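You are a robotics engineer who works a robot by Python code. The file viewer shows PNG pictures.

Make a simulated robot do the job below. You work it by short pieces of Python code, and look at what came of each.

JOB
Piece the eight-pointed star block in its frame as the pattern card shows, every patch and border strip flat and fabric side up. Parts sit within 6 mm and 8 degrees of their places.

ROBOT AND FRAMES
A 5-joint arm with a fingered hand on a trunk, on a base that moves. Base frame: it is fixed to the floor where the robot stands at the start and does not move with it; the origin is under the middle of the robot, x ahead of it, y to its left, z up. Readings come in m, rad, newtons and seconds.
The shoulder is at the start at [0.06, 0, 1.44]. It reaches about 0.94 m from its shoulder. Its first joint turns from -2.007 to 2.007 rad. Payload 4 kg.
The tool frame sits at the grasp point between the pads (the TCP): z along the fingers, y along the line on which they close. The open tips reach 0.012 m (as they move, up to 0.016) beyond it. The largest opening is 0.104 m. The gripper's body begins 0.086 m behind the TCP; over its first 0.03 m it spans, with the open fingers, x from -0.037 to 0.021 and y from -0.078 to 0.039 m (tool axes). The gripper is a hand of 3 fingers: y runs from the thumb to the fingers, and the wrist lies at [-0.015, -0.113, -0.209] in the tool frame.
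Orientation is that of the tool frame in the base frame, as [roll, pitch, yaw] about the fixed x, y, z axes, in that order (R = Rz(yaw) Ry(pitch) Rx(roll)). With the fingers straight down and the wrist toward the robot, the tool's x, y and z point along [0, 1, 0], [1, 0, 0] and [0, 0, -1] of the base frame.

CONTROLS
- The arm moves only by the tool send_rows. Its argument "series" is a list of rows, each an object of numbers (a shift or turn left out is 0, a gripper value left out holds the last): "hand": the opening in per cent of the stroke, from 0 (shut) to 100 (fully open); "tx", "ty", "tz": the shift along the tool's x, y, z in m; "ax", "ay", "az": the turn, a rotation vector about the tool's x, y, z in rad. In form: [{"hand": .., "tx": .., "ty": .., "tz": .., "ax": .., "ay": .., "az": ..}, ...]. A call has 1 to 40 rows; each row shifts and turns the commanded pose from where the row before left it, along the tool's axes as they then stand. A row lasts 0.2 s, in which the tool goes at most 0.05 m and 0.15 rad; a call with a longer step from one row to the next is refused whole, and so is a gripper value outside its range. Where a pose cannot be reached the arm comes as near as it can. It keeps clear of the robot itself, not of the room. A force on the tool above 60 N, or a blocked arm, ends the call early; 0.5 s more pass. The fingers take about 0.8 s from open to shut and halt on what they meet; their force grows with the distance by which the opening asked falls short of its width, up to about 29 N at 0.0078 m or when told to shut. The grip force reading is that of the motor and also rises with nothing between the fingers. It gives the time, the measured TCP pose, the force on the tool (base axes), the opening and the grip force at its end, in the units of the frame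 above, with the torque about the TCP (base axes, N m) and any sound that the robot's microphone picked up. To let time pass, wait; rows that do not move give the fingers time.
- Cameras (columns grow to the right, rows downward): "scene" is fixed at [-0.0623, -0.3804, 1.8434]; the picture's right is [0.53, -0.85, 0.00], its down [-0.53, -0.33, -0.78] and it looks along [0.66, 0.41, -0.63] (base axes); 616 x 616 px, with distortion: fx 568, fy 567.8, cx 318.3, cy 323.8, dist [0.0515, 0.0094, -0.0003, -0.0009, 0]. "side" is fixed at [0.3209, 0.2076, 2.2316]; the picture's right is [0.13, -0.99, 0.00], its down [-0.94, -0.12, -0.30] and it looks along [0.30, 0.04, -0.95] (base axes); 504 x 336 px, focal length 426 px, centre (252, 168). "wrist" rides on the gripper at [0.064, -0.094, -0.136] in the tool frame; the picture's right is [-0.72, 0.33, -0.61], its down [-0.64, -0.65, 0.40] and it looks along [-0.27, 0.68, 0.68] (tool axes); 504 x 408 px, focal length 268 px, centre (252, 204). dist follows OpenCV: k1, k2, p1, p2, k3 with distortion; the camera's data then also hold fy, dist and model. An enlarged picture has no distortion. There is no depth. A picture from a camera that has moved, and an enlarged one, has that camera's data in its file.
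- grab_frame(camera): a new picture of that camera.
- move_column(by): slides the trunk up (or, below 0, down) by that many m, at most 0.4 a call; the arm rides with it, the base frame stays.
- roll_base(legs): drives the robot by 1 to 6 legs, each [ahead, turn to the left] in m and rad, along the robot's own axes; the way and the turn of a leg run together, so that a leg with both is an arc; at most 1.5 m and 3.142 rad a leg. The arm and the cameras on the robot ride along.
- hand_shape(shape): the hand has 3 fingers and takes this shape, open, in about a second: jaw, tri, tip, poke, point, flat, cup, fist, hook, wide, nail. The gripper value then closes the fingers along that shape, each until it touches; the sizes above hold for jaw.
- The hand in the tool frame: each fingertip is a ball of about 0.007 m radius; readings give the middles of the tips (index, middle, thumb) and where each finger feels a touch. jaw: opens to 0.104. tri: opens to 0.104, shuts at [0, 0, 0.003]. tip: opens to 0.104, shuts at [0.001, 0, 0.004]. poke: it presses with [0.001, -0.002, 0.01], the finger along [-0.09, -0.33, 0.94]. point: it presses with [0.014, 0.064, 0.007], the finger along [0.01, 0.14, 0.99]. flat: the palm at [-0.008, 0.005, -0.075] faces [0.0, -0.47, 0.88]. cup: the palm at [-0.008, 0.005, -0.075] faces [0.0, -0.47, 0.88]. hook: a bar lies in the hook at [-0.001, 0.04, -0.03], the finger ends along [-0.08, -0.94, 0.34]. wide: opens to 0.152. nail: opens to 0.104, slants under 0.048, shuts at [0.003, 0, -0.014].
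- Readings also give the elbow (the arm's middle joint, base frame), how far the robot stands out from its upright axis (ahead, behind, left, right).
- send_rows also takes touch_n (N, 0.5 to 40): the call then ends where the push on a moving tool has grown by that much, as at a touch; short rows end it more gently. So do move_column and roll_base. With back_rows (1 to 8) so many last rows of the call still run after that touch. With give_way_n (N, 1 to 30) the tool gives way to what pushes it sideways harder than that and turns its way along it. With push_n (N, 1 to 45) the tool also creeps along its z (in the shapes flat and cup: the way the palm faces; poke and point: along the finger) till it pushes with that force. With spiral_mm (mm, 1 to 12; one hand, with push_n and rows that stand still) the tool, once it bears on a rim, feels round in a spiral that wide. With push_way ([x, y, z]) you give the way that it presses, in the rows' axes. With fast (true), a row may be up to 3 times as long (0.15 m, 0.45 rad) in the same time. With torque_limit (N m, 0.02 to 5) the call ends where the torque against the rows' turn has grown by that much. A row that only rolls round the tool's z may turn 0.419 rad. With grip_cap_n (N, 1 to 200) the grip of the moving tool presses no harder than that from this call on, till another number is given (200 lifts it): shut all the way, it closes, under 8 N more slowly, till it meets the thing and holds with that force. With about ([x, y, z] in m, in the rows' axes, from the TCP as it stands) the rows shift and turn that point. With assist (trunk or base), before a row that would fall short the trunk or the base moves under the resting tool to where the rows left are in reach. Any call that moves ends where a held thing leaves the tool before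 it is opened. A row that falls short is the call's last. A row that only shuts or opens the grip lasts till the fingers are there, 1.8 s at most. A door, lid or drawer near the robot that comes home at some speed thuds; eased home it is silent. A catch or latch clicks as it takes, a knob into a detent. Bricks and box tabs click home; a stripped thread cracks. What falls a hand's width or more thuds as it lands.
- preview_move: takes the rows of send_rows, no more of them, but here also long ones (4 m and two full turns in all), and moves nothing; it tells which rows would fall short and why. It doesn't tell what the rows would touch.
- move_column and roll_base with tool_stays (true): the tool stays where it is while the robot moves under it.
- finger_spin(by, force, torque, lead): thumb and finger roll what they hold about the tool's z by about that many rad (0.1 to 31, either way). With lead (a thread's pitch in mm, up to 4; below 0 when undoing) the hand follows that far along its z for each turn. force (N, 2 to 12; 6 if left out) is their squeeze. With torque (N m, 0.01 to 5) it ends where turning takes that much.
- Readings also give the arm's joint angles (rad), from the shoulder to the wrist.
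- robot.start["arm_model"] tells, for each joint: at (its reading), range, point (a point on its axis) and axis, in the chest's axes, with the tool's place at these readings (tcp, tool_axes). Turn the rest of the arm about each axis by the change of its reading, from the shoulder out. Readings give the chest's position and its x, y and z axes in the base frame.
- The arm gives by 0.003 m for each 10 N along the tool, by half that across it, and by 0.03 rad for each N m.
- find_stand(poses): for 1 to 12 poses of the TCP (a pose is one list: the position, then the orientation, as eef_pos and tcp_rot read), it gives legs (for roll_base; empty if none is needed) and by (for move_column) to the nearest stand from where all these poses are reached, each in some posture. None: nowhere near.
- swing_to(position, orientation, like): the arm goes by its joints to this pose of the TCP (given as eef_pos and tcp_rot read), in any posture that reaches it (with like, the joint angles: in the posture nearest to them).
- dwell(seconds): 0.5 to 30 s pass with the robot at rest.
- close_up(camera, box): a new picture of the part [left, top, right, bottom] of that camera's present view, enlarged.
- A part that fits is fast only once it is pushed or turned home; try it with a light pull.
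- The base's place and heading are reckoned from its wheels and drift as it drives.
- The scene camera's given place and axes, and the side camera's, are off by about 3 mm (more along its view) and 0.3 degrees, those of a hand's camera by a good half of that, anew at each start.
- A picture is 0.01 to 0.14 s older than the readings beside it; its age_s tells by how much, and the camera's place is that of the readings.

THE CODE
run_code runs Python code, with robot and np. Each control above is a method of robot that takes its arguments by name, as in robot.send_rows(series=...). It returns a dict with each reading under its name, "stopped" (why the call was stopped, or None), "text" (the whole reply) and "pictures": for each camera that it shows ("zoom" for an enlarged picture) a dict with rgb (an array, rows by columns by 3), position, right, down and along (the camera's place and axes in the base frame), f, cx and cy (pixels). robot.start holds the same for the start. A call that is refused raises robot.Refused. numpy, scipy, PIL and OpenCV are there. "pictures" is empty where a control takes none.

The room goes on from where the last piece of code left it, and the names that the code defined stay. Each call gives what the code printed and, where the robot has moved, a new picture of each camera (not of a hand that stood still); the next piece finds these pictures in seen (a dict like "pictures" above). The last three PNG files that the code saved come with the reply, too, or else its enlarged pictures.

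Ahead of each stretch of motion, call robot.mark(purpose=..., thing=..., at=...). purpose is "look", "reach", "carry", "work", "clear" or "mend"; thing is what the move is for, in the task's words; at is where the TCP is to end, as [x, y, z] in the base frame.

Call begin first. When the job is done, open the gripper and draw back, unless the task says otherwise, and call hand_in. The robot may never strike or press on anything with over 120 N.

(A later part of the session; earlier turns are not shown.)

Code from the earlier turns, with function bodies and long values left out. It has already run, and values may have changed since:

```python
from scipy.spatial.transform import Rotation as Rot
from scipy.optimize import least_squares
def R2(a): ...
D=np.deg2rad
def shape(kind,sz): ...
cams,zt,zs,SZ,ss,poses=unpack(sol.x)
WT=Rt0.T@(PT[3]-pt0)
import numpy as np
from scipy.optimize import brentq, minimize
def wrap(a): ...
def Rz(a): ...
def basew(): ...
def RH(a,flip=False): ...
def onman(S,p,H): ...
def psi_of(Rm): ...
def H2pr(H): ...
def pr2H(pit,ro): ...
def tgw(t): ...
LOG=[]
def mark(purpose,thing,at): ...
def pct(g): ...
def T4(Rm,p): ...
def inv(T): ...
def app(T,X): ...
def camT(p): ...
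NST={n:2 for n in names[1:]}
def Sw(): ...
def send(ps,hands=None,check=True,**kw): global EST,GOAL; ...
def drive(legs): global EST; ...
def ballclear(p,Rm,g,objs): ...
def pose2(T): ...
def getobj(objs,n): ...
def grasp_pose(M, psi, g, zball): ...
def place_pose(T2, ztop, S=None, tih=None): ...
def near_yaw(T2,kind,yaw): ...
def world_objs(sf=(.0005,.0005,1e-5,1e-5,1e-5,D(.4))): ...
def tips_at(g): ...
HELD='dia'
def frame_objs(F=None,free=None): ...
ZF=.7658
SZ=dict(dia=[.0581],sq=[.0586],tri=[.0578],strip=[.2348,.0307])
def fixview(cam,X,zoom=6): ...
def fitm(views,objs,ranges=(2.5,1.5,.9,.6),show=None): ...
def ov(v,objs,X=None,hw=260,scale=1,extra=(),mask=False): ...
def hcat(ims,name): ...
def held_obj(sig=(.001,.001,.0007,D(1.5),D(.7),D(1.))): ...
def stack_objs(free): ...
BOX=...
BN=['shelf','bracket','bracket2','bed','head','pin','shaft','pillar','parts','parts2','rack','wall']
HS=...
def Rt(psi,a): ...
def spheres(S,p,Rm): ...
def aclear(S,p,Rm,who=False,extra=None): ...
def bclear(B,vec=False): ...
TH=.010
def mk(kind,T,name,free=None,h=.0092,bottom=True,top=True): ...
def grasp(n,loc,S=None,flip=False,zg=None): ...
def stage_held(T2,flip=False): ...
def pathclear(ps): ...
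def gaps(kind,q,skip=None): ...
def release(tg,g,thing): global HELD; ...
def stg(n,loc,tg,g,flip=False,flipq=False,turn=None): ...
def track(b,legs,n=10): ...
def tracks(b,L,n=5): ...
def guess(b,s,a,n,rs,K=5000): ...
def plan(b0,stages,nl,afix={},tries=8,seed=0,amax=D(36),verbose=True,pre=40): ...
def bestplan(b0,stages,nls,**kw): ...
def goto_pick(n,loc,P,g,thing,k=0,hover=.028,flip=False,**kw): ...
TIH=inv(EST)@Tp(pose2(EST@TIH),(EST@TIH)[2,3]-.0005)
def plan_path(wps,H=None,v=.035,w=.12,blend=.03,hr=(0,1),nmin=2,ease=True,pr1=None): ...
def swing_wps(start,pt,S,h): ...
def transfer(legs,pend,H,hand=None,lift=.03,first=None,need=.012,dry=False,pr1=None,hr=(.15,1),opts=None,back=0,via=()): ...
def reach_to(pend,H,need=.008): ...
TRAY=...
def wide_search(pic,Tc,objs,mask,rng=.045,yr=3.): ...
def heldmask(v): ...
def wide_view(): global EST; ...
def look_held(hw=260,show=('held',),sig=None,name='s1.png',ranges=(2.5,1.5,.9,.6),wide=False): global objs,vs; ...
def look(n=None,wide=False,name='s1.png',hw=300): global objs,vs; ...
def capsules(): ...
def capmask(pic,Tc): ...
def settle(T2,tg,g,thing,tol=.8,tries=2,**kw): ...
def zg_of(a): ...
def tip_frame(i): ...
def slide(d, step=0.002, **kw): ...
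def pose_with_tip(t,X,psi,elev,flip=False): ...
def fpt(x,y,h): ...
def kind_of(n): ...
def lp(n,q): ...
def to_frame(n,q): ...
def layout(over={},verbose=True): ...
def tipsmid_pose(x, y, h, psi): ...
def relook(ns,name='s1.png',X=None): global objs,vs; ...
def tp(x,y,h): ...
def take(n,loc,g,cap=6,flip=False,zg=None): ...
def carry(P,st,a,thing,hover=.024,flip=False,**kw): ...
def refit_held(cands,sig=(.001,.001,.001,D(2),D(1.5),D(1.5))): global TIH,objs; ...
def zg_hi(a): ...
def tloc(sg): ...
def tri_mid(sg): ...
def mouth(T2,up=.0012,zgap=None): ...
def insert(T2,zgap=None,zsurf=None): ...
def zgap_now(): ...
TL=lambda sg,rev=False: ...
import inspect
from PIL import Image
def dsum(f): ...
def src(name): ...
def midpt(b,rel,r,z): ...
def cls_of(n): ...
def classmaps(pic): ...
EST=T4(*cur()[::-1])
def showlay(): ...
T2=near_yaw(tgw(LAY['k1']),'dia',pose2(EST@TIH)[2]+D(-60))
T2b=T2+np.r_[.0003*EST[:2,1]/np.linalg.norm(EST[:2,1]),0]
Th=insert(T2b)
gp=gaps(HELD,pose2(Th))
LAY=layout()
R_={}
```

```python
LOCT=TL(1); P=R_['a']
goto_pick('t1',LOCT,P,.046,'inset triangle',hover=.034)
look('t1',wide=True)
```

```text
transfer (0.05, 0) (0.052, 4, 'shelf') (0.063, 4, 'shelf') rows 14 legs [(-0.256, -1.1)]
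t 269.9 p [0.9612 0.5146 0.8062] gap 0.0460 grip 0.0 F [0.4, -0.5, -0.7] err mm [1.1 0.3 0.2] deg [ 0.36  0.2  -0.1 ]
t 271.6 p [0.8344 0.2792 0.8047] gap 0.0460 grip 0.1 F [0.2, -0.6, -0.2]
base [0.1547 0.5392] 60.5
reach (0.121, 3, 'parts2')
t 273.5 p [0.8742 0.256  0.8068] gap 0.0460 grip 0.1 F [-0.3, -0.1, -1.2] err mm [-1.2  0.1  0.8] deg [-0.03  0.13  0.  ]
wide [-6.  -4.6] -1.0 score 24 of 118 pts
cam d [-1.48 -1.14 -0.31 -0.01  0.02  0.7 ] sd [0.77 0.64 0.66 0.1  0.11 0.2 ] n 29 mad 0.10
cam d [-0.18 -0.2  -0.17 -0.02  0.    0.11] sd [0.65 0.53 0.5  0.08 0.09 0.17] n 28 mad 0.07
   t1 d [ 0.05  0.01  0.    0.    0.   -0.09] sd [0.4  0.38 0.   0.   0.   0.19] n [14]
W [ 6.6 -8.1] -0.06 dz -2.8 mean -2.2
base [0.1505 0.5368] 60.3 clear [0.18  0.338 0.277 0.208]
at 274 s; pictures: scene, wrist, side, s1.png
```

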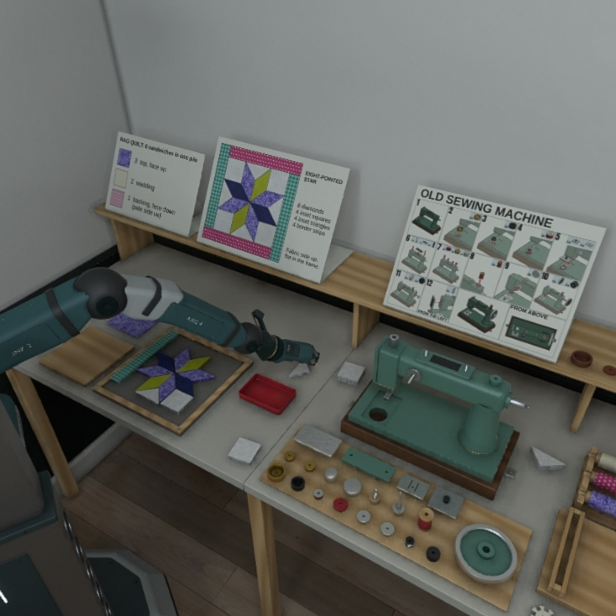

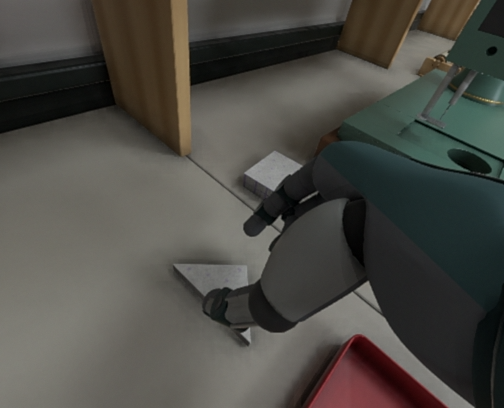

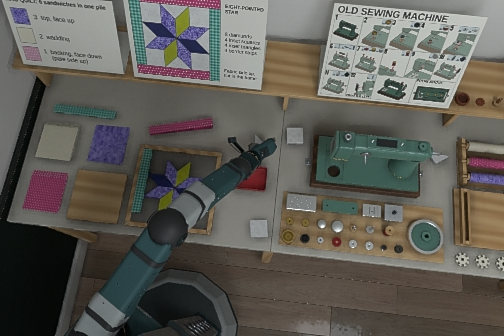

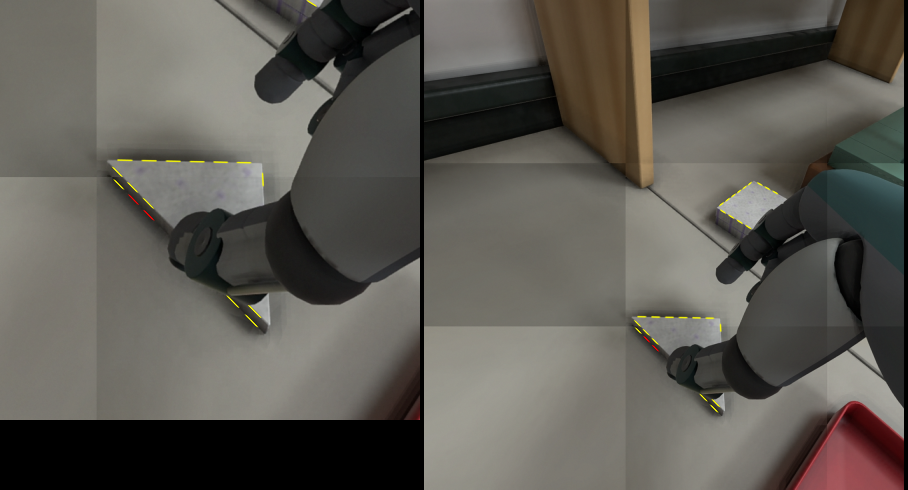

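```python
Th=take('t1',LOCT,.046,zg=.0026)
print(TIH[:3,3],NST,EST[2,3]-(EST@TIH)[2,3])
```

```text
a 32.8 [[(5.1, 't1'), (66.6, 'sq2'), (160.4, 'frame')], [(5.5, 't1'), (99.4, 'frame'), (99.4, 'frame')]] (0.116, 3, 'parts2')
t 275.0 p [0.8758 0.2558 0.7726] gap 0.0460 grip 0.1 F [0.4, -0.5, 0.6] err mm [ 0.3 -0.1  2.2] deg [ 0.01  0.05 -0.03]
t 276.1 p [0.8756 0.2557 0.7725] gap 0.0321 grip 3.6 F [-0.1, -0.2, 0.6] err mm [ 0.1 -0.2  1.8] deg [ 0.09  0.09 -0.02] | touch: [[-0.0036, 0.0187, 0.0044], -, [-0.0031, -0.0178, 0.0035]]
tips [-0.0004, 0.023, 0.0039] [0.0003, -0.0219, 0.0031]
cam d [ 0.47 -0.61  0.59 -0.01  0.   -0.08] sd [0.5  0.39 0.37 0.08 0.09 0.12] n 24 mad 0.09
   held d [-0.78 -0.76 -0.01 -0.15 -0.14  0.12] sd [0.32 0.29 0.44 0.46 0.57 0.38] n [10, 4, 6]
held [873.25 258.55 -86.57] bottom over floor -7.4 tilt [0.07 0.2 ]
W [ 6.9 -8.2] -0.11 dz -3.0 mean -2.2
[-0.0023 -0.0042  0.002 ] {'sq1': 1, 'sq2': 2, 'p1': 0, 'p2': 0, 'g': 0, 'n': 0, 't1': 0, 't2': 2, 'pk': 2, 'tl': 1, 'tmp': 0} 0.002944296798136792
at 276 s; pictures: scene, wrist, side, s1.png
```

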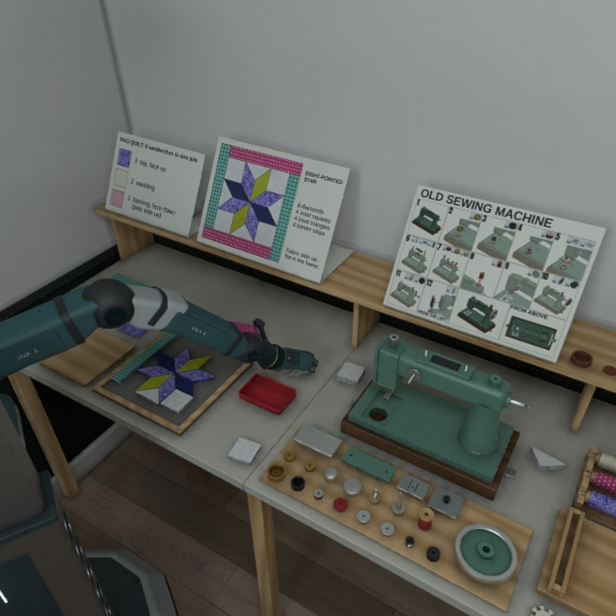

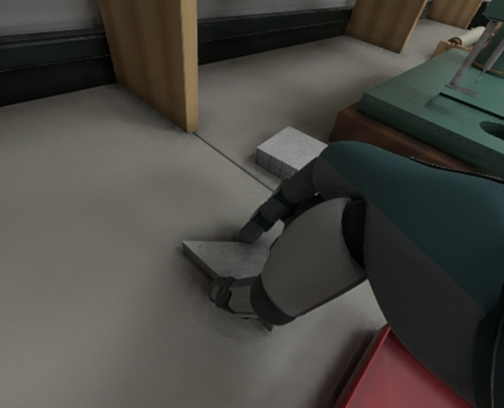

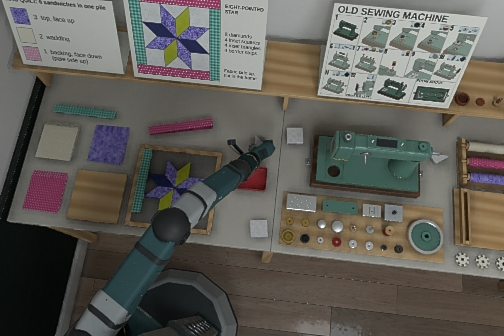

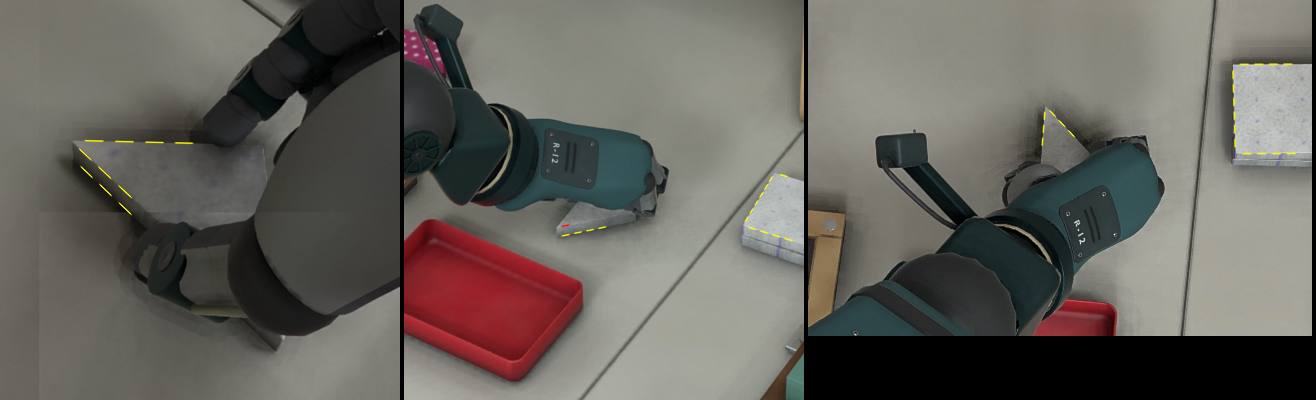

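```python
T2=near_yaw(tgw(LAY['triL']),'tri',pose2(EST@TIH)[2]); print('T2',T2, np.degrees(T2[2]-pose2(EST@TIH)[2]), gaps('tri',T2))
st,a=stage_held(T2); print(st,np.degrees(a))
P=bestplan(basew(),[st],[[1],[2]],afix={'h':a},tries=6,pre=30)
print(bclear(P['B'][0][0],True).ravel())
Th=carry(P,st,a,'inset triangle')
```

```text
T2 [ 0.6698  0.6206 -1.5472] -2.075554568617416 {'k2': 1.72, 'stL': 1.38, 'k1': 1.48}
(array([0.6723, 0.6171, 0.7808]), np.float64(-1.1566746630476619), 'h', False) 32.75064433760721
[1] cost 0.40 a {'h': 33} [(0.24, 13)] -> (0.25 0.76 h73) al-30 r0.29
[2] cost 0.51 a {'h': 33} [(0.06, 8), (0.19, 3)] -> (0.24 0.76 h70) al-30 r0.29
[0.3574 0.1067 0.0563 0.0892 0.1591 0.3909]
transfer (0, 0) (0.085, 5, 'parts2') (0.131, 5, 'parts2') rows 11 legs [(0.242, 13.4)]
t 277.7 p [0.7562 0.2711 0.8111] gap 0.0154 grip 0.0 F [0.6, 0.4, 0.0] err mm [223.1 -28.4   6.3] deg [-0.05  0.08 12.02] STOP stopped in row 6: the held thing left the tool; the commanded pose is now the measured one
t 279.7 p [0.8933 0.6378 0.8123] gap 0.0000 grip 6.0 F [1.1, 0.1, 0.0]
base [0.2469 0.7621] 73.6
wide [-0.8 -0.6] -0.0 score 22 of 561 pts
cam d [ 1.01  0.24  0.73 -0.01 -0.01 -0.06] sd [0.81 0.8  1.05 0.12 0.12 0.4 ] n 7 mad 0.55
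W [ 5.8 -8.1] -0.21 dz -0.9 mean -2.2
cam d [ 1.77  0.17 -1.46  0.04 -0.03 -0.07] sd [0.41 0.4  0.45 0.1  0.1  0.11] n 11 mad 0.32
   held d [-0.52  0.02 -0.16  0.65 -0.13  0.46] sd [0.93 1.45 0.77 1.49 0.92 1.33] n [2, 4, 0]
held [891.8  640.79 -76.6 ] bottom over floor 32.7 tilt [-0.59 -0.04]
W [ 6.9 -6.9] -0.27 dz -2.4 mean -2.4
target [669.7734 620.5903 -88.6468] tilt needed [ 0.4138 -0.2445] in hand [-0.0024 -0.0047  0.0021] base [0.249  0.7627 1.2822] [0.359  0.1021 0.0529 0.0862]
at 282 s; pictures: scene, wrist, side, s1.png
```

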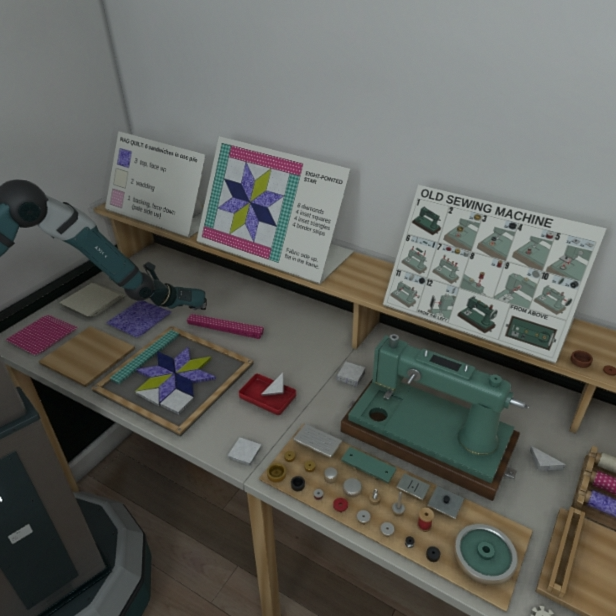

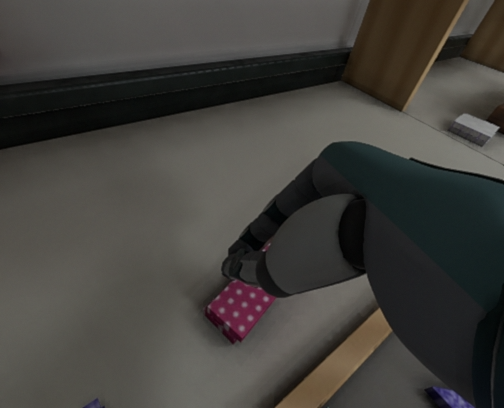

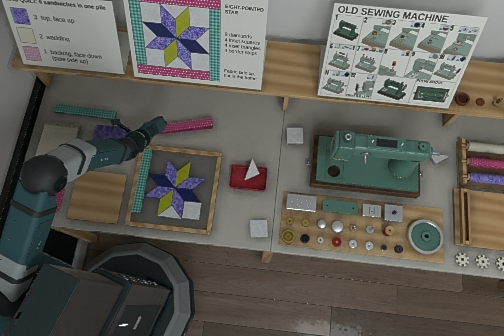

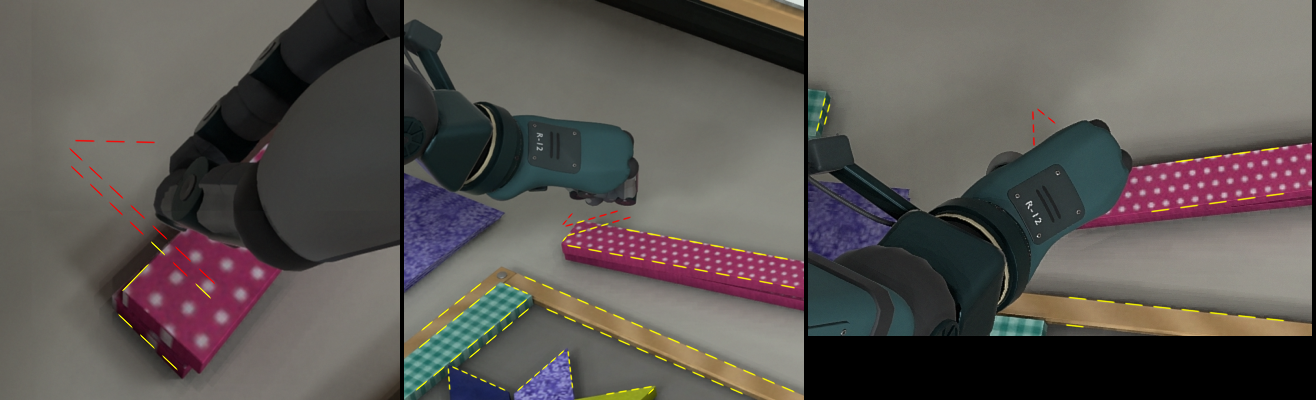

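```python
HELD=None
z1=robot.close_up(camera='scene',box=[228,352,308,432])['pictures']['zoom']
z2=robot.close_up(camera='side',box=[212,150,288,200])['pictures']['zoom']
print(z1['rgb'].shape,z2['rgb'].shape,TRAY)
print(LOG[-3:] if isinstance(LOG,list) else type(LOG))
```

```text
(616, 616, 3) (336, 504, 3) {'P': array([[ 0.036,  0.06 ],
       [-0.036,  0.06 ],
       [-0.036, -0.06 ],
       [ 0.036, -0.06 ]]), 'T': array([[ 0.9998, -0.0175,  0.    ,  0.748 ],
       [ 0.0175,  0.9998,  0.    ,  0.279 ],
       [ 0.    ,  0.    ,  1.    ,  0.768 ],
       [ 0.    ,  0.    ,  0.    ,  1.    ]]), 'name': 'tray', 'kind': 'tray', 'h': 0.01}
[4.6]
at 282 s; pictures: 1395_zoom.png, 1396_zoom.png
```

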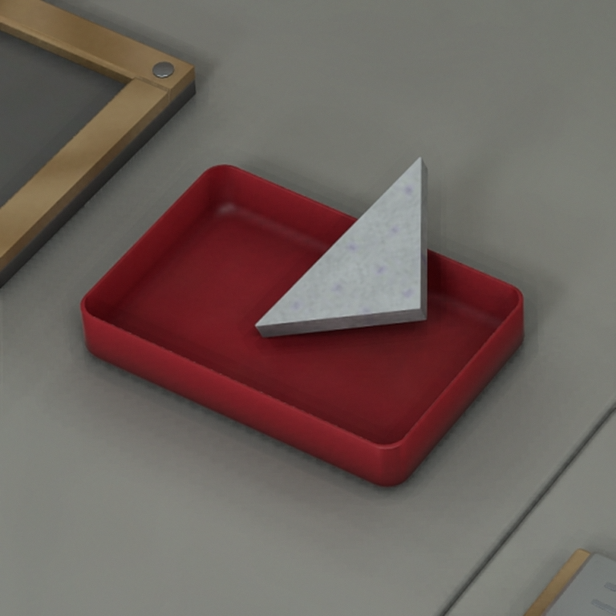

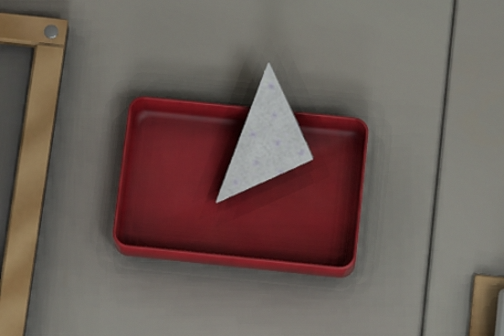

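```python
c0=np.array([.77,.27,.775])
va=fixview('scene',c0); vb=fixview('side',c0)
Ta=va['Tc']@inv(camT(va['pic']))@camT(z1); Tb_=vb['Tc']@inv(camT(vb['pic']))@camT(z2)
def rayT(T,pic,u): 
    d=T[:3,:3]@np.array([(u[0]-pic['cx'])/pic['f'],(u[1]-pic['cy'])/pic['f'],1]); return T[:3,3],d/np.linalg.norm(d)
def tri2(u,v):
    A=np.zeros((3,3));b=np.zeros(3); rs=[rayT(Ta,z1,u),rayT(Tb_,z2,v)]
    for o,d in rs: M=np.eye(3)-np.outer(d,d); A+=M;b+=M@o
    X=np.linalg.solve(A,b); return X,[np.linalg.norm(np.cross(X-o,d))*1000 for o,d in rs][0]
CT=[tri2(u,v) for u,v in [((421,157),(269,62)),((420,308),(313,157)),((256,325),(217,201))]]
for c in CT: print(c)
Xs=np.array([c[0] for c in CT]); print([np.linalg.norm(Xs[i]-Xs[(i+1)%3]) for i in range(3)])
n=np.cross(Xs[2]-Xs[1],Xs[0]-Xs[1]); n/=np.linalg.norm(n); print(n,np.degrees(np.arccos(abs(n[2]))))
for u,v in [((84,303),(116,244)),((222,166),(133,100)),((521,293),(365,121)),((392,445),(350,266))]: print('tray',tri2(u,v))
print(shape('tri',SZ['tri']) if True else 0)
dsum(held_obj); dsum(stack_objs); dsum(mk); dsum(tri_mid)
```

```text
(array([0.8071, 0.2715, 0.7995]), np.float64(0.20216488557308884))
(array([0.7631, 0.2421, 0.7803]), np.float64(0.4738253437318673))
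(array([0.7348, 0.2903, 0.7708]), np.float64(0.4103287306963282))
[np.float64(0.05627778300071476), np.float64(0.056691580495050395), np.float64(0.08004669907908682)]
[ 0.3779  0.0396 -0.925 ] 22.333538784626256
tray (array([0.7021, 0.3384, 0.783 ]), np.float64(1.0981097471191628))
tray (array([0.7838, 0.3419, 0.7781]), np.float64(0.7590216693952335))
tray (array([0.7867, 0.217 , 0.7805]), np.float64(0.5483764766903986))
tray (array([0.7063, 0.2145, 0.7811]), np.float64(0.23296433727491364))
[[ 0.0272  0.    ]
 [-0.0136  0.0409]
 [-0.0136 -0.0409]]

75: mk HELD EST TIH @ 'held' sig call4 =>o EST None 3 build_slice2 1 build_tuple2 binary_subscr =>y np .arctan2|self y 1 binary_subscr y 0 binary_subscr call2 =>psi Rz psi call1 o 'axes' => True o 'ride' => o return_value

77: names 1 None binary_slice get_iter n swap2 build_list0 swap2 get_iter for_iter =>n NST n binary_subscr 0 bool(>) pop_jump_if_true jump_backward mk KIND n binary_subscr Tp poses n binary_subscr ZT TH NST n binary_subscr * + call2 n NST n binary_subscr 2 bool(==) pop_jump_if_true n KNOWN contains_op0 pop_jump_if_false free jump_forward 0.002 0.002 1e-05 1e-05 1e-05 D 4 call1 build_tuple6 NST n binary_subscr 1 == ('bottom',) call5 list_append2 jump_backward end_for swap2 =>n return_value 
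None: swap2 
77: swap2 =>n reraise0

3: dict shape kind SZ kind binary_subscr call2 T .copy|self call0 name, free h, kind bottom, top ('P', 'T', 'name', 'free', 'h', 'kind', 'bottom', 'top') call8 return_value

10: SZT 'tri' binary_subscr 0 binary_subscr np .sqrt|self 2 call1 / =>h np .array|self np .cos|self D 22.5 call1 call1 sg np .sin|self D 22.5 call1 call1 * build_list2 call1 =>u, h unary_negative 3 / u 0 binary_subscr / =>t0 2 h * 3 / u 0 binary_subscr abs u 1 binary_subscr call1 + / =>t1 tuple u, t0 t1 + * 2 / call1 t1, t0 - build_tuple2 return_value
at 282 s; pictures: 1397_zoom.png, 1398_zoom.png
```

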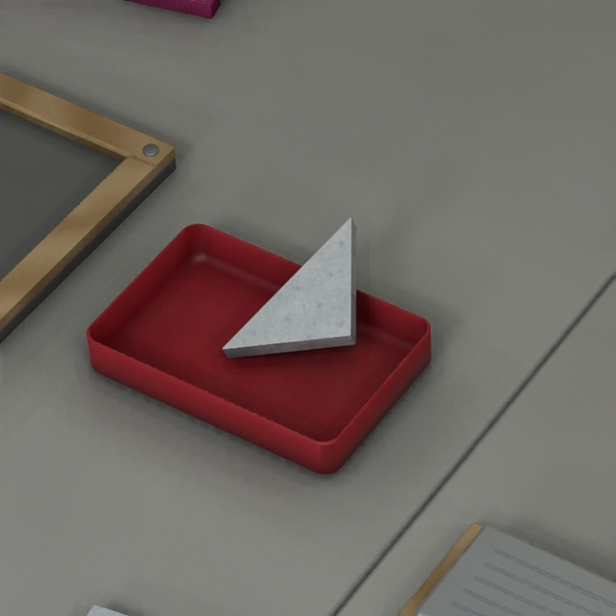

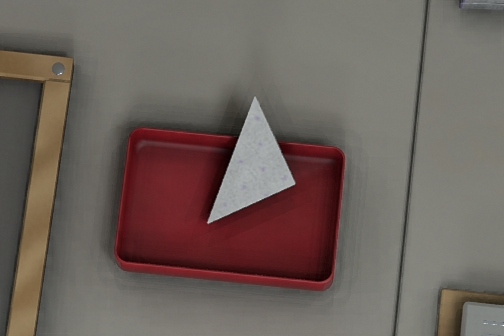

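```python
# pose from corners
Pm=np.c_[shape('tri',SZ['tri']),np.zeros(3)]; Xm=Xs[[1,0,2]]
U,_,Vt=np.linalg.svd((Xm-Xm.mean(0)).T@(Pm-Pm.mean(0))); Rk=U@np.diag([1,1,np.linalg.det(U@Vt)])@Vt
TT=T4(Rk,Xm.mean(0)-Rk@Pm.mean(0)); print(TT,np.degrees(pose2(TT)[2]))
objs=frame_objs()+[mk('tri',TT,'fallen',(.002,.002,.002,D(3),D(3),D(3)))]
vs=[fixview('scene',TT[:3,3],6),fixview('side',TT[:3,3],6)]
fitm(vs,objs,show=['fallen']); TT=objs[-1]['T'].copy(); print(TT,np.degrees(pose2(TT)[2]))
print('bottom corners',app(TT,Pm-[0,0,TH]))
hcat([ov(vs[0],objs),ov(vs[1],objs)],'s1.png')
for f in [send,drive,spheres,aclear,ballclear,Rt,onman,grasp,grasp_pose,place_pose,stage_held]: dsum(f)
```

```text
[[-0.2004  0.9039 -0.3779  0.7683]
 [-0.9719 -0.2321 -0.0396  0.268 ]
 [-0.1235  0.3594  0.925   0.7835]
 [ 0.      0.      0.      1.    ]] -101.65166893523583
   fallen d [-0.75  0.    0.32 -0.49  0.65 -0.15] sd [0.13 0.1  0.19 0.47 0.44 0.3 ] n [32, 21]
[[-0.2043  0.9073 -0.3674  0.7676]
 [-0.9724 -0.2314 -0.0308  0.268 ]
 [-0.1129  0.351   0.9295  0.7838]
 [ 0.      0.      0.      1.    ]] -101.86766061016591
bottom corners [[0.7657 0.2418 0.7715]
 [0.8111 0.2721 0.7904]
 [0.7369 0.291  0.7617]]

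24: torows ps, hands call2 =>rows 
25: check pop_jump_if_false 
26: robot .preview_move|self rows ('series',) call1 'text' binary_subscr =>t 
27: 'every row is in reach' t contains_op1 pop_jump_if_false 
28: print 'PREVIEW' t call2 Exception 'falls short' call1 raise_varargs1 
29: np .linalg .norm|self ps -1 binary_subscr 0 binary_subscr EST None 3 build_slice2 3 build_tuple2 binary_subscr - call1 =>far 
30: upd robot .send_rows () 'series' rows build_map1 kw dict_merge1 call1 call1 =>r, ps -1 binary_subscr =>GOAL report r GOAL call2 rd_pose call0 unpack_sequence2 =>p, Rm 
31: r 'stopped' binary_subscr pop_jump_if_false 1.0 jump_forward far 0.12 bool(>) pop_jump_if_false 0.5 jump_forward far 0.001 bool(>) pop_jump_if_false 0.15 jump_forward 0 =>k 
32: T4 orth GOAL 1 binary_subscr 1 k - * Rm, k * + call1 GOAL 0 binary_subscr 1 k - * p, k * + call2 =>EST r return_value

41: upd robot .roll_base|self legs get_iter a b swap3 build_list0 swap2 get_iter for_iter unpack_sequence2 =>a, b float a call1 float b call1 build_list2 list_append2 jump_backward end_for swap3 =>b =>a ('legs',) call1 call1 =>r rd_pose call0 unpack_sequence2 =>p, Rm T4 Rm, p call2 =>EST report r call1 print 'base' basew call0 None 2 binary_slice np .round|self deg basew call0 2 binary_subscr call1 1 call2 call3 r return_value 
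None: swap2 
41: swap3 =>b =>a reraise0

13: p HS None None build_slice2 None 3 build_slice2 build_tuple2 binary_subscr Rm .T @ + =>X, X 0 binary_subscr =>w, w S - =>d min np .linalg .norm|self d call1 L1 L2 + 0.0001 - call2 =>L, d np .linalg .norm|self d call1 / =>u L1 L1 * L2 L2 * - L, L * + 2 L * / =>x 
14: np .array|self build_list0 (0, 0, 1.0) list_extend1 call1 u, u 2 binary_subscr * - =>up, S u, x * + up np .linalg .norm|self up call1 / np .sqrt|self max L1 L1 * x, x * - 0 call2 call1 * + =>e 
15: np .array|self build_list0 (0.17, 0.34, 0.5, 0.67, 0.84, 1.0) list_extend1 call1 None None build_slice2 None build_tuple2 binary_subscr =>t 
16: np .vstack|self X, w e, w - t * + build_list2 call1 np .r_ HS None None build_slice2 3 build_tuple2 binary_subscr 0.045 0.048 0.05 0.052 0.055 0.06 build_tuple7 binary_subscr build_tuple2 return_value

18: spheres S, p Rm call3 unpack_sequence2 =>X, r 
19: extra pop_jump_if_none np .vstack|self X, p extra, Rm .T @ + build_list2 call1 =>X np .r_ r np .full|self len extra call1 0.002 call2 build_tuple2 binary_subscr =>r 
20: boxd X call1 r None None build_slice2 None build_tuple2 binary_subscr - =>d 
21: who pop_jump_if_false np .unravel_index|self d .argmin|self call0 d .shape call2 unpack_sequence2 =>i, j round float d .min|self call0 call1 3 call2 int i call1 BN j binary_subscr build_tuple3 return_value 
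22: d .min|self 0 call1 return_value

50: build_list0 =>out 
51: tips_at g call1 get_iter for_iter =>t 
52: p, Rm t @ + =>X sorted X build_tuple1 <code object <genexpr> at 0x7fde98ba7df0, file "<string>", line 52> make_function set_function_attribute8 objs get_iter call0 call1 =>d, out .append|self d None 3 binary_slice get_iter a b swap3 build_list0 swap2 get_iter for_iter unpack_sequence2 =>a, b float a call1 b build_tuple2 list_append2 jump_backward end_for swap3 =>b =>a call1 jump_backward 
51: end_for 
53: out return_value 
None: swap2 
52: swap3 =>b =>a reraise0

10: np .cos|self psi call1 np .sin|self psi call1 np .cos|self a call1 np .sin|self a call1 build_tuple4 unpack_sequence4 =>c, s =>ca, sa 
11: np .array|self s unary_negative ca * c, s unary_negative sa * build_list3 c, ca * s, c sa * build_list3 sa 0 ca unary_negative build_list3 build_list3 call1 return_value

22: H WT @ =>w, p None 2 binary_slice S None 2 binary_slice - =>d np .hypot d call0 =>r 
23: np .arctan2 d 1 binary_subscr d 0 binary_subscr call2 np .arcsin np .clip w 1 binary_subscr r / -1 1 call3 call1 + =>al Rz al call1 H @ al build_tuple2 return_value

6: loc unpack_sequence2 =>M, pl_ poses n binary_subscr =>q S pop_jump_if_not_none Sw call0 jump_forward S =>S q 2 binary_subscr pl_ + =>psi np .r_ q None 2 binary_slice R2 q 2 binary_subscr call1 np .array|self M call1 @ + 0 build_tuple2 binary_subscr =>C ZT TH NST n binary_subscr * + zg pop_jump_if_not_none ZG jump_forward zg + =>z np .r_ C None 2 binary_slice z build_tuple2 binary_subscr =>p 
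7: range 4 call1 get_iter for_iter =>_ 
8: brentq S flip p psi build_tuple4 <code object <lambda> at 0x7fde94ac44f0, file "<string>", line 8> make_function set_function_attribute8 -1.0 1.0 call3 =>a onman S p RH a flip call2 call3 0 binary_subscr =>Rm np .r_ C, Rm np .array|self build_list0 (0.0003, -0.0003, 0.004) list_extend1 call1 @ - None 2 binary_slice z build_tuple2 binary_subscr =>p jump_backward 
7: end_for 
9: p Rm a build_tuple3 return_value

58: Sw call0 =>S tips_at g call1 .mean|self 0 call1 =>mid np .r_ M None 2 binary_slice zball build_tuple2 binary_subscr =>p 
59: range 4 call1 get_iter for_iter =>_ 
60: tilt_for S, p psi call3 =>a onman S, p RH a call1 call3 0 binary_subscr =>Rm np .r_ M None 2 binary_slice zball build_tuple2 binary_subscr Rm, mid @ - =>p jump_backward 
59: end_for 
61: p Rm a build_tuple3 return_value

4: S pop_jump_if_not_none Sw call0 jump_forward S =>S inv tih pop_jump_if_not_none TIH jump_forward tih call1 =>Ti 
5: T2 Ti ztop build_tuple3 <code object tool at 0x7fde9ebb2cc0, file "<string>", line 5> make_function set_function_attribute8 =>tool 
7: S tool build_tuple2 <code object f at 0x7fde94b4c200, file "<string>", line 7> make_function set_function_attribute8 =>f 
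10: least_squares f np .zeros|self 2 call1 call2 .x =>t tool t call1 =>T 
11: T None 3 build_slice2 3 build_tuple2 binary_subscr T None 3 build_slice2 None 3 build_slice2 build_tuple2 binary_subscr deg t call1 build_tuple3 return_value

9: cur call0 unpack_sequence2 =>p, Rm EST TIH @ =>Th pose2 Th call1 =>q psi_of Rm call1 =>psi np .arctan2|self Rm (2, 0) binary_subscr Rm (2, 2) binary_subscr unary_negative call2 =>a, T2 2 binary_subscr q 2 binary_subscr - =>d 
10: np .r_ T2 None 2 binary_slice R2 d call1 p None 2 binary_slice q None 2 binary_slice - @ + ZF TH + 0.005 + build_tuple2 binary_subscr psi, d + 'h' flip build_tuple4 a build_tuple2 return_value
at 282 s; pictures: s1.png
```

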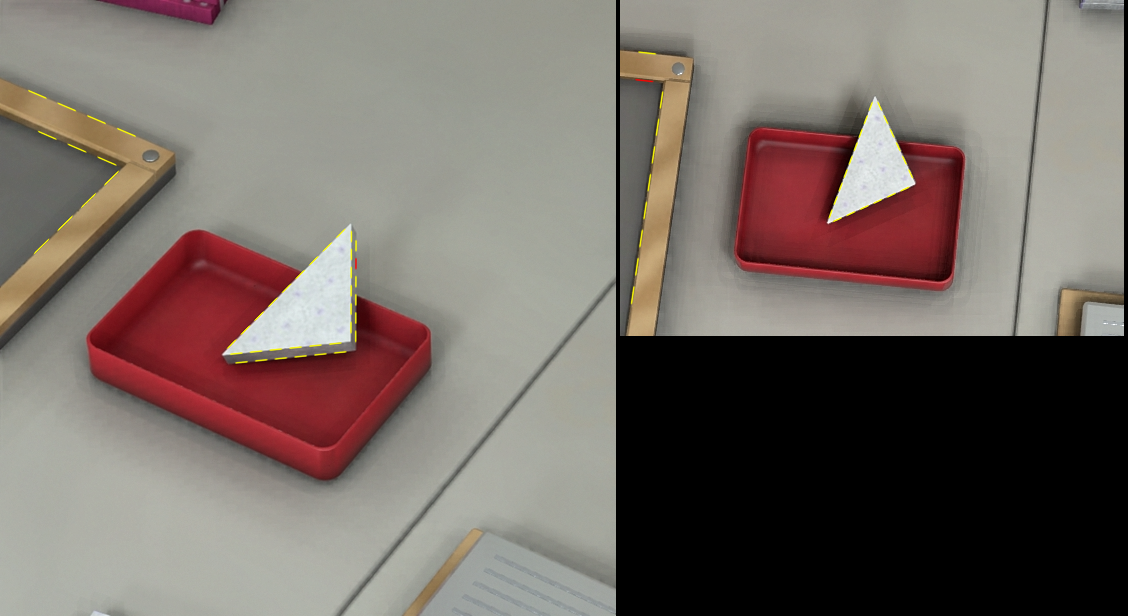

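```python
def onz_(T,pic,u,z):
    o,d=rayT(T,pic,u); return o+d*(z-o[2])/d[2]
for u in [(200,103),(200,107),(330,115),(330,119),(200,253),(124,170),(360,190)]: print(u,onz_(Tb_,z2,u,.781))
_drive0=drive; _send0=send
class Stopped(Exception): pass
def send(ps,hands=None,*a_,**kw):
    r=_send0(ps,hands,*a_,**kw)
    if r['stopped'] and 'touch_n' not in kw: raise Stopped(r['stopped'])
    return r
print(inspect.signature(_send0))
def tilted_grasp(Tt,loc,a_rel,zg,extra=0):
    M,pl_=loc; Rl=Rt(pl_,a_rel); Rm=Tt[:3,:3]@Rl
    C=np.r_[M,0]; pl=np.r_[(C-Rl@np.array([.0003,-.0003,.004]))[:2],zg]
    return app(Tt,pl),Rm
def az_for(Rm):
    so=least_squares(lambda x:Rot.from_matrix((Rz(x[0])@pr2H(x[1],x[2])).T@Rm).as_rotvec(),np.r_[psi_of(Rm),H2pr(RH(0))]); return so.x
M0,pl0=TL(-1,True); LOCF=(tuple(np.array(M0)+.0015*np.array([-np.sin(D(22.5)),-np.cos(D(22.5))])),pl0)
for ar in [-8,-12,-16,-20]:
    pg,Rg=tilted_grasp(TT,LOCF,D(ar),.0005); x=az_for(Rg)
    tp_=pg+tips_at(.040)@Rg.T
    print(ar,'p',pg,'az',np.degrees(x).round(1),'tips',tp_.round(4).tolist(),'cam',(pg+Rg@np.array([.064,-.094,-.136])).round(3),'wrist',(pg+Rg@WT).round(3))
print(HS)
Image.fromarray(np.zeros((8,8,3),np.uint8)).save('s.png')
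```

```text
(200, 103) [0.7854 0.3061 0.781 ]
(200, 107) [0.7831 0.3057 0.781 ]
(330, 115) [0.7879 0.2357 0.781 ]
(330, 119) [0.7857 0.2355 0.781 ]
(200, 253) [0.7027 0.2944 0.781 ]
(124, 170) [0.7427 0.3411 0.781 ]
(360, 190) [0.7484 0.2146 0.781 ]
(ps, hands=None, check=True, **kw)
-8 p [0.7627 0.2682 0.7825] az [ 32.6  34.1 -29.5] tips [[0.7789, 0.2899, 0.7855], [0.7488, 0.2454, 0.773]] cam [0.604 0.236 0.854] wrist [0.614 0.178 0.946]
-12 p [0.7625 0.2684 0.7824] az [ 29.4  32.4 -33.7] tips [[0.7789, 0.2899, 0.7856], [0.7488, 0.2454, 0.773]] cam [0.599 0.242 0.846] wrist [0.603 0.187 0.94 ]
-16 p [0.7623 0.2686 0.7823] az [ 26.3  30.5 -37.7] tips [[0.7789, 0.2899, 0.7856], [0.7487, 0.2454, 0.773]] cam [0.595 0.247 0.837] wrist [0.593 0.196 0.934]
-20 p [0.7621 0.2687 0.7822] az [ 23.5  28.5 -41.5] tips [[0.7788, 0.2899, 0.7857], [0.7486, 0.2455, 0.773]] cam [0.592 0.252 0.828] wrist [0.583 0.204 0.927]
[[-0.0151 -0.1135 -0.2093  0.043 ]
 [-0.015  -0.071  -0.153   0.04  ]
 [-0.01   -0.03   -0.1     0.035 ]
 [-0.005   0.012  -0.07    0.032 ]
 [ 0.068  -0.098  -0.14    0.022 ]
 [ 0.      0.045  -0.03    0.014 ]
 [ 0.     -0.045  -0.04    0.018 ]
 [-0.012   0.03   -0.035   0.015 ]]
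at 282 s; pictures: s.png
```

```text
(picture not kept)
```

```python
LOCF=(tuple(np.array(M0)+.005*np.array([-np.sin(D(22.5)),-np.cos(D(22.5))])),pl0)
BOX0=BOX.copy(); BN0=list(BN)
R_={}
Tq=near_yaw(tgw(LAY['triL']),'tri',pose2(TT)[2])
for ar in [-10,-14,-18]:
    pg,Rg=tilted_grasp(TT,LOCF,D(ar),.0005); x=az_for(Rg); w=pg+Rg@WT
    s0=(w-Rt(x[0],0)@WT,x[0],'f',False)
    s1=(np.r_[Tq[:2]+R2(Tq[2])@np.array(LOCF[0]),ZF+TH+.012],Tq[2]+LOCF[1],'h',False)
    tp_=pg+tips_at(.035)@Rg.T; print(ar,tp_.round(4).tolist(),'rim dist',np.hypot(.7837-tp_[0,0],tp_[0,2]-.781))
    try: R_[ar]=bestplan(basew(),[s0,s1],[[1,1],[2,1],[1,2],[2,2]],afix={'f':0,'h':D(ar)},tries=5,pre=25)
    except ValueError: pass
Image.fromarray(np.zeros((8,8,3),np.uint8)).save('s.png')
```

```text
-10 [[0.7749, 0.2899, 0.784], [0.7475, 0.2495, 0.7726]] rim dist 0.009269485222766438
[1, 1] cost 1.48 a {'f': 0, 'h': -10} [(-0.92, 22)] -> (0.16 -0.15 h95) al30 r0.52 | [(0.08, -49)] -> (0.19 -0.07 h46) al55 r0.66
[2, 1] cost 1.53 a {'f': 0, 'h': -10} [(-0.88, 21), (-0.01, -41)] -> (0.16 -0.11 h53) al30 r0.48 | [(0.05, -5)] -> (0.19 -0.07 h48) al55 r0.66
[1, 2] cost 1.55 a {'f': 0, 'h': -10} [(-0.92, 22)] -> (0.16 -0.15 h95) al30 r0.52 | [(0.01, -32), (0.07, -5)] -> (0.20 -0.08 h58) al55 r0.66
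[2, 2] cost 1.65 a {'f': 0, 'h': -10} [(-0.34, 6), (-0.56, 31)] -> (0.21 -0.12 h109) al30 r0.49 | [(0.0, -26), (0.03, -7)] -> (0.21 -0.09 h77) al55 r0.66
-14 [[0.7749, 0.2899, 0.784], [0.7474, 0.2495, 0.7726]] rim dist 0.009316554999795454
[1, 1] cost 1.27 a {'f': 0, 'h': -14} [(-0.87, 21)] -> (0.16 -0.10 h94) al27 r0.50 | [(0.05, -13)] -> (0.16 -0.05 h81) al51 r0.66
[2, 1] cost 1.37 a {'f': 0, 'h': -14} [(-0.33, 6), (-0.53, 23)] -> (0.18 -0.09 h102) al27 r0.48 | [(0.04, -6)] -> (0.18 -0.05 h96) al51 r0.66
[1, 2] cost 1.39 a {'f': 0, 'h': -14} [(-0.87, 21)] -> (0.16 -0.10 h94) al27 r0.50 | [(0.02, -8), (0.03, -4)] -> (0.16 -0.05 h82) al51 r0.66
[2, 2] cost 1.50 a {'f': 0, 'h': -14} [(-0.41, 9), (-0.46, 16)] -> (0.17 -0.09 h98) al27 r0.49 | [(0.02, -6), (0.03, -4)] -> (0.17 -0.05 h89) al51 r0.66
-18 [[0.7748, 0.2899, 0.7841], [0.7474, 0.2495, 0.7726]] rim dist 0.009376206548542487
[1, 1] cost 1.20 a {'f': 0, 'h': -18} [(-0.85, 15)] -> (0.12 -0.07 h88) al24 r0.51 | [(0.07, 2)] -> (0.12 -0.01 h90) al46 r0.66
[2, 1] cost 1.31 a {'f': 0, 'h': -18} [(-0.13, 6), (-0.72, 3)] -> (0.11 -0.08 h82) al24 r0.52 | [(0.07, 3)] -> (0.11 -0.01 h85) al46 r0.66
[1, 2] cost 1.33 a {'f': 0, 'h': -18} [(-0.85, 15)] -> (0.12 -0.07 h88) al24 r0.51 | [(0.03, 1), (0.03, 1)] -> (0.12 -0.01 h91) al46 r0.66
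[2, 2] cost 1.43 a {'f': 0, 'h': -18} [(-0.12, 6), (-0.73, 3)] -> (0.11 -0.07 h82) al24 r0.52 | [(0.03, 3), (0.04, 2)] -> (0.12 -0.01 h87) al46 r0.66
at 282 s; pictures: s.png
```

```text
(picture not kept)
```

```python
_wo0=world_objs; EXTRA=[]
def world_objs(*a_,**k): return _wo0(*a_,**k)+[mk(*e) for e in EXTRA]
EXTRA[:]=[('tri',TT,'triX',(.0005,.0005,.0004,D(.5),D(.5),D(.5)))]
ar=D(-16); pg,Rg=tilted_grasp(TT,LOCF,ar,.0005); x=az_for(Rg); w=pg+Rg@WT
s0=(w-Rt(x[0],0)@WT,x[0],'f',False)
s1=(np.r_[Tq[:2]+R2(Tq[2])@np.array(LOCF[0]),ZF+TH+.012],Tq[2]+LOCF[1],'h',False)
P=bestplan(basew(),[s0,s1],[[1,1]],afix={'f':0,'h':ar},tries=5,pre=25)
ph=pg+.05*TT[:3,2]; print(ph)
mark('mend','inset triangle',pg)
transfer(P['legs'][0],ph,pr2H(x[1],x[2]),pr1=x[1:],hand=pct(.036),lift=.022,need=.025,hr=(0,1))
look('triX',wide=True)
```

```text
[1, 1] cost 1.21 a {'f': 0, 'h': -16} [(-0.85, 20)] -> (0.15 -0.08 h93) al26 r0.49 | [(0.05, 1)] -> (0.15 -0.03 h94) al48 r0.66
[0.7412 0.2691 0.8278]
transfer (0, 0) (0.059, 3, 'shelf') (0.084, 3, 'shelf') rows 16 legs [(-0.854, 19.8)]
t 285.8 p [0.924  0.8908 0.828 ] gap 0.0374 grip 0.0 F [0.1, -0.4, 0.0] err mm [ 1.  -1.3  0.2] deg [-0.38 -0.1   0.29]
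t 290.4 p [0.7444 0.2756 0.8266] gap 0.0374 grip 0.0 F [-0.3, 1.0, -0.2]
base [ 0.1535 -0.0769] 92.9
wide [ -3.8 -14.2] 0.2 score 163 of 864 pts
cam d [-1.73 -1.01  0.72 -0.1   0.01  0.01] sd [0.4  0.41 0.28 0.02 0.05 0.07] n 137 mad 0.25
cam d [ 0.09 -0.04  0.08 -0.    0.02  0.01] sd [0.36 0.36 0.25 0.02 0.04 0.06] n 137 mad 0.20
   triX d [-0.43  0.15  0.17 -0.47  0.07 -0.22] sd [0.37 0.22 0.2  0.32 0.24 0.26] n [27]
W [  2.8 -24.9] -0.02 dz -1.9 mean -2.4
base [ 0.1498 -0.0942] 93.2 clear [0.114 0.903 0.908 0.172]
at 290 s; pictures: scene, wrist, side, s1.png
```

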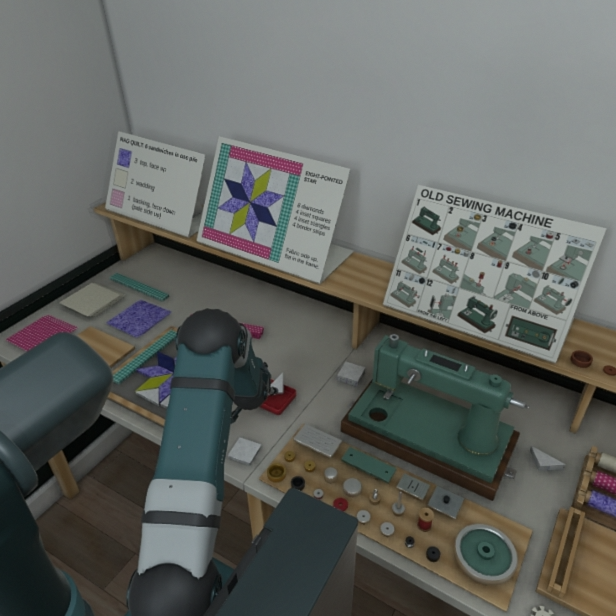

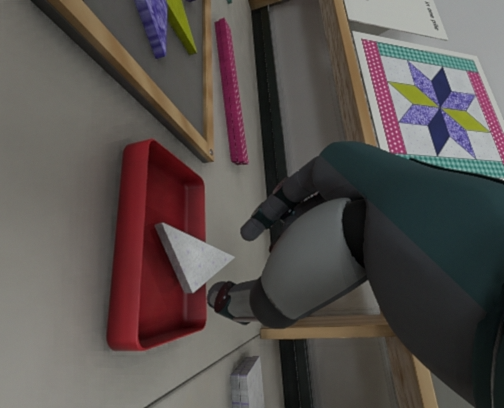

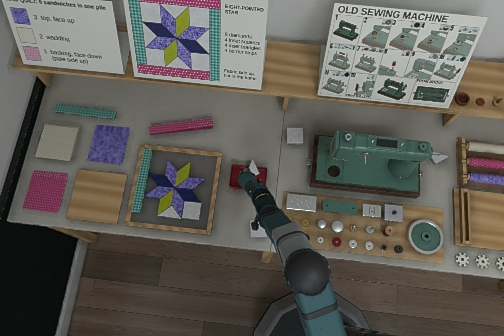

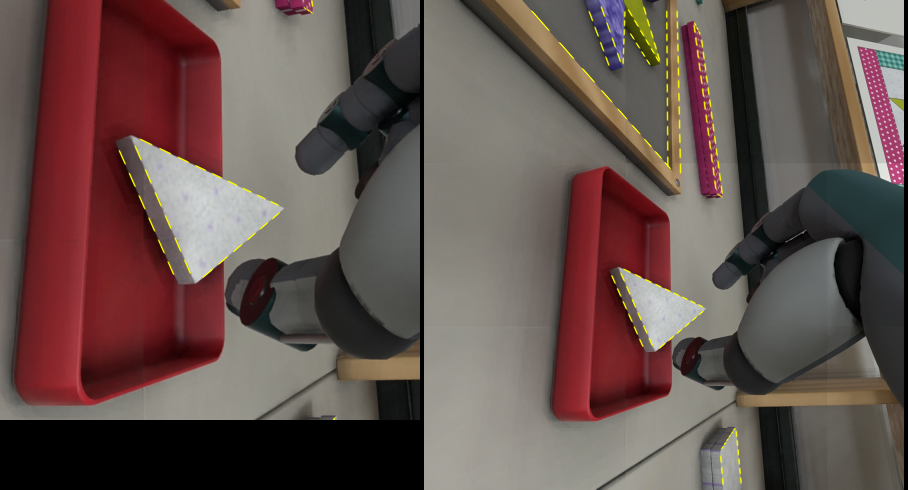

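```python
TT=getobj(objs,'triX')['T'].copy(); EXTRA[:]=[('tri',TT,'triX',(.0005,.0005,.0004,D(.5),D(.5),D(.5)))]
def tg_solve(Tt,loc,zg,up=0,by=0):
    S=Sw()
    def f(ar):
        p,Rm=tilted_grasp(Tt,loc,ar,zg+up); p=p+by*Rm[:,1]; x=az_for(Rm); d=(p+Rm@WT-S)[:2]; return wrap(np.arctan2(d[1],d[0])-x[0])
    ar=brentq(f,D(-35),D(10)); p,Rm=tilted_grasp(Tt,loc,ar,zg+up); return p+by*Rm[:,1],Rm,ar
def go(wps,Rm,**kw):
    x=az_for(Rm); ps,u=plan_path(wps,pr2H(x[1],x[2]),pr1=x[1:],**kw); print(pathclear(ps)); return ps
pg,Rg,ar=tg_solve(TT,LOCF,.0005,by=-.0007); print(np.degrees(ar),pg,(pg+tips_at(.036)@Rg.T).round(4))
p1,R1_,_=tg_solve(TT,LOCF,.0005,up=.016,by=-.0007)
send(go([p1],R1_,v=.012,nmin=4))
look('triX')
```

```text
-14.417906828601511 [0.7589 0.2701 0.7813] [[0.7744 0.2899 0.784 ]
 [0.7463 0.2487 0.7727]]
(0.086, 6, 'parts2')
t 291.7 p [0.7532 0.269  0.7952] gap 0.0374 grip 0.0 F [0.3, 0.4, 0.0] err mm [ 0.2 -0.8 -1.1] deg [-0.23  0.07  0.03]
cam d [ 0.03 -0.01 -0.04 -0.14  0.08 -0.  ] sd [0.37 0.41 0.23 0.02 0.04 0.08] n 108 mad 0.13
   triX d [-0.27  0.04 -0.13 -0.12 -0.08 -0.27] sd [0.41 0.24 0.2  0.38 0.28 0.29] n [18]
W [  3.1 -24.1] 0.02 dz -1.5 mean -2.3
base [ 0.15   -0.0933] 93.4 clear [0.113 0.902 0.907 0.171]
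at 292 s; pictures: scene, wrist, side, s1.png
```

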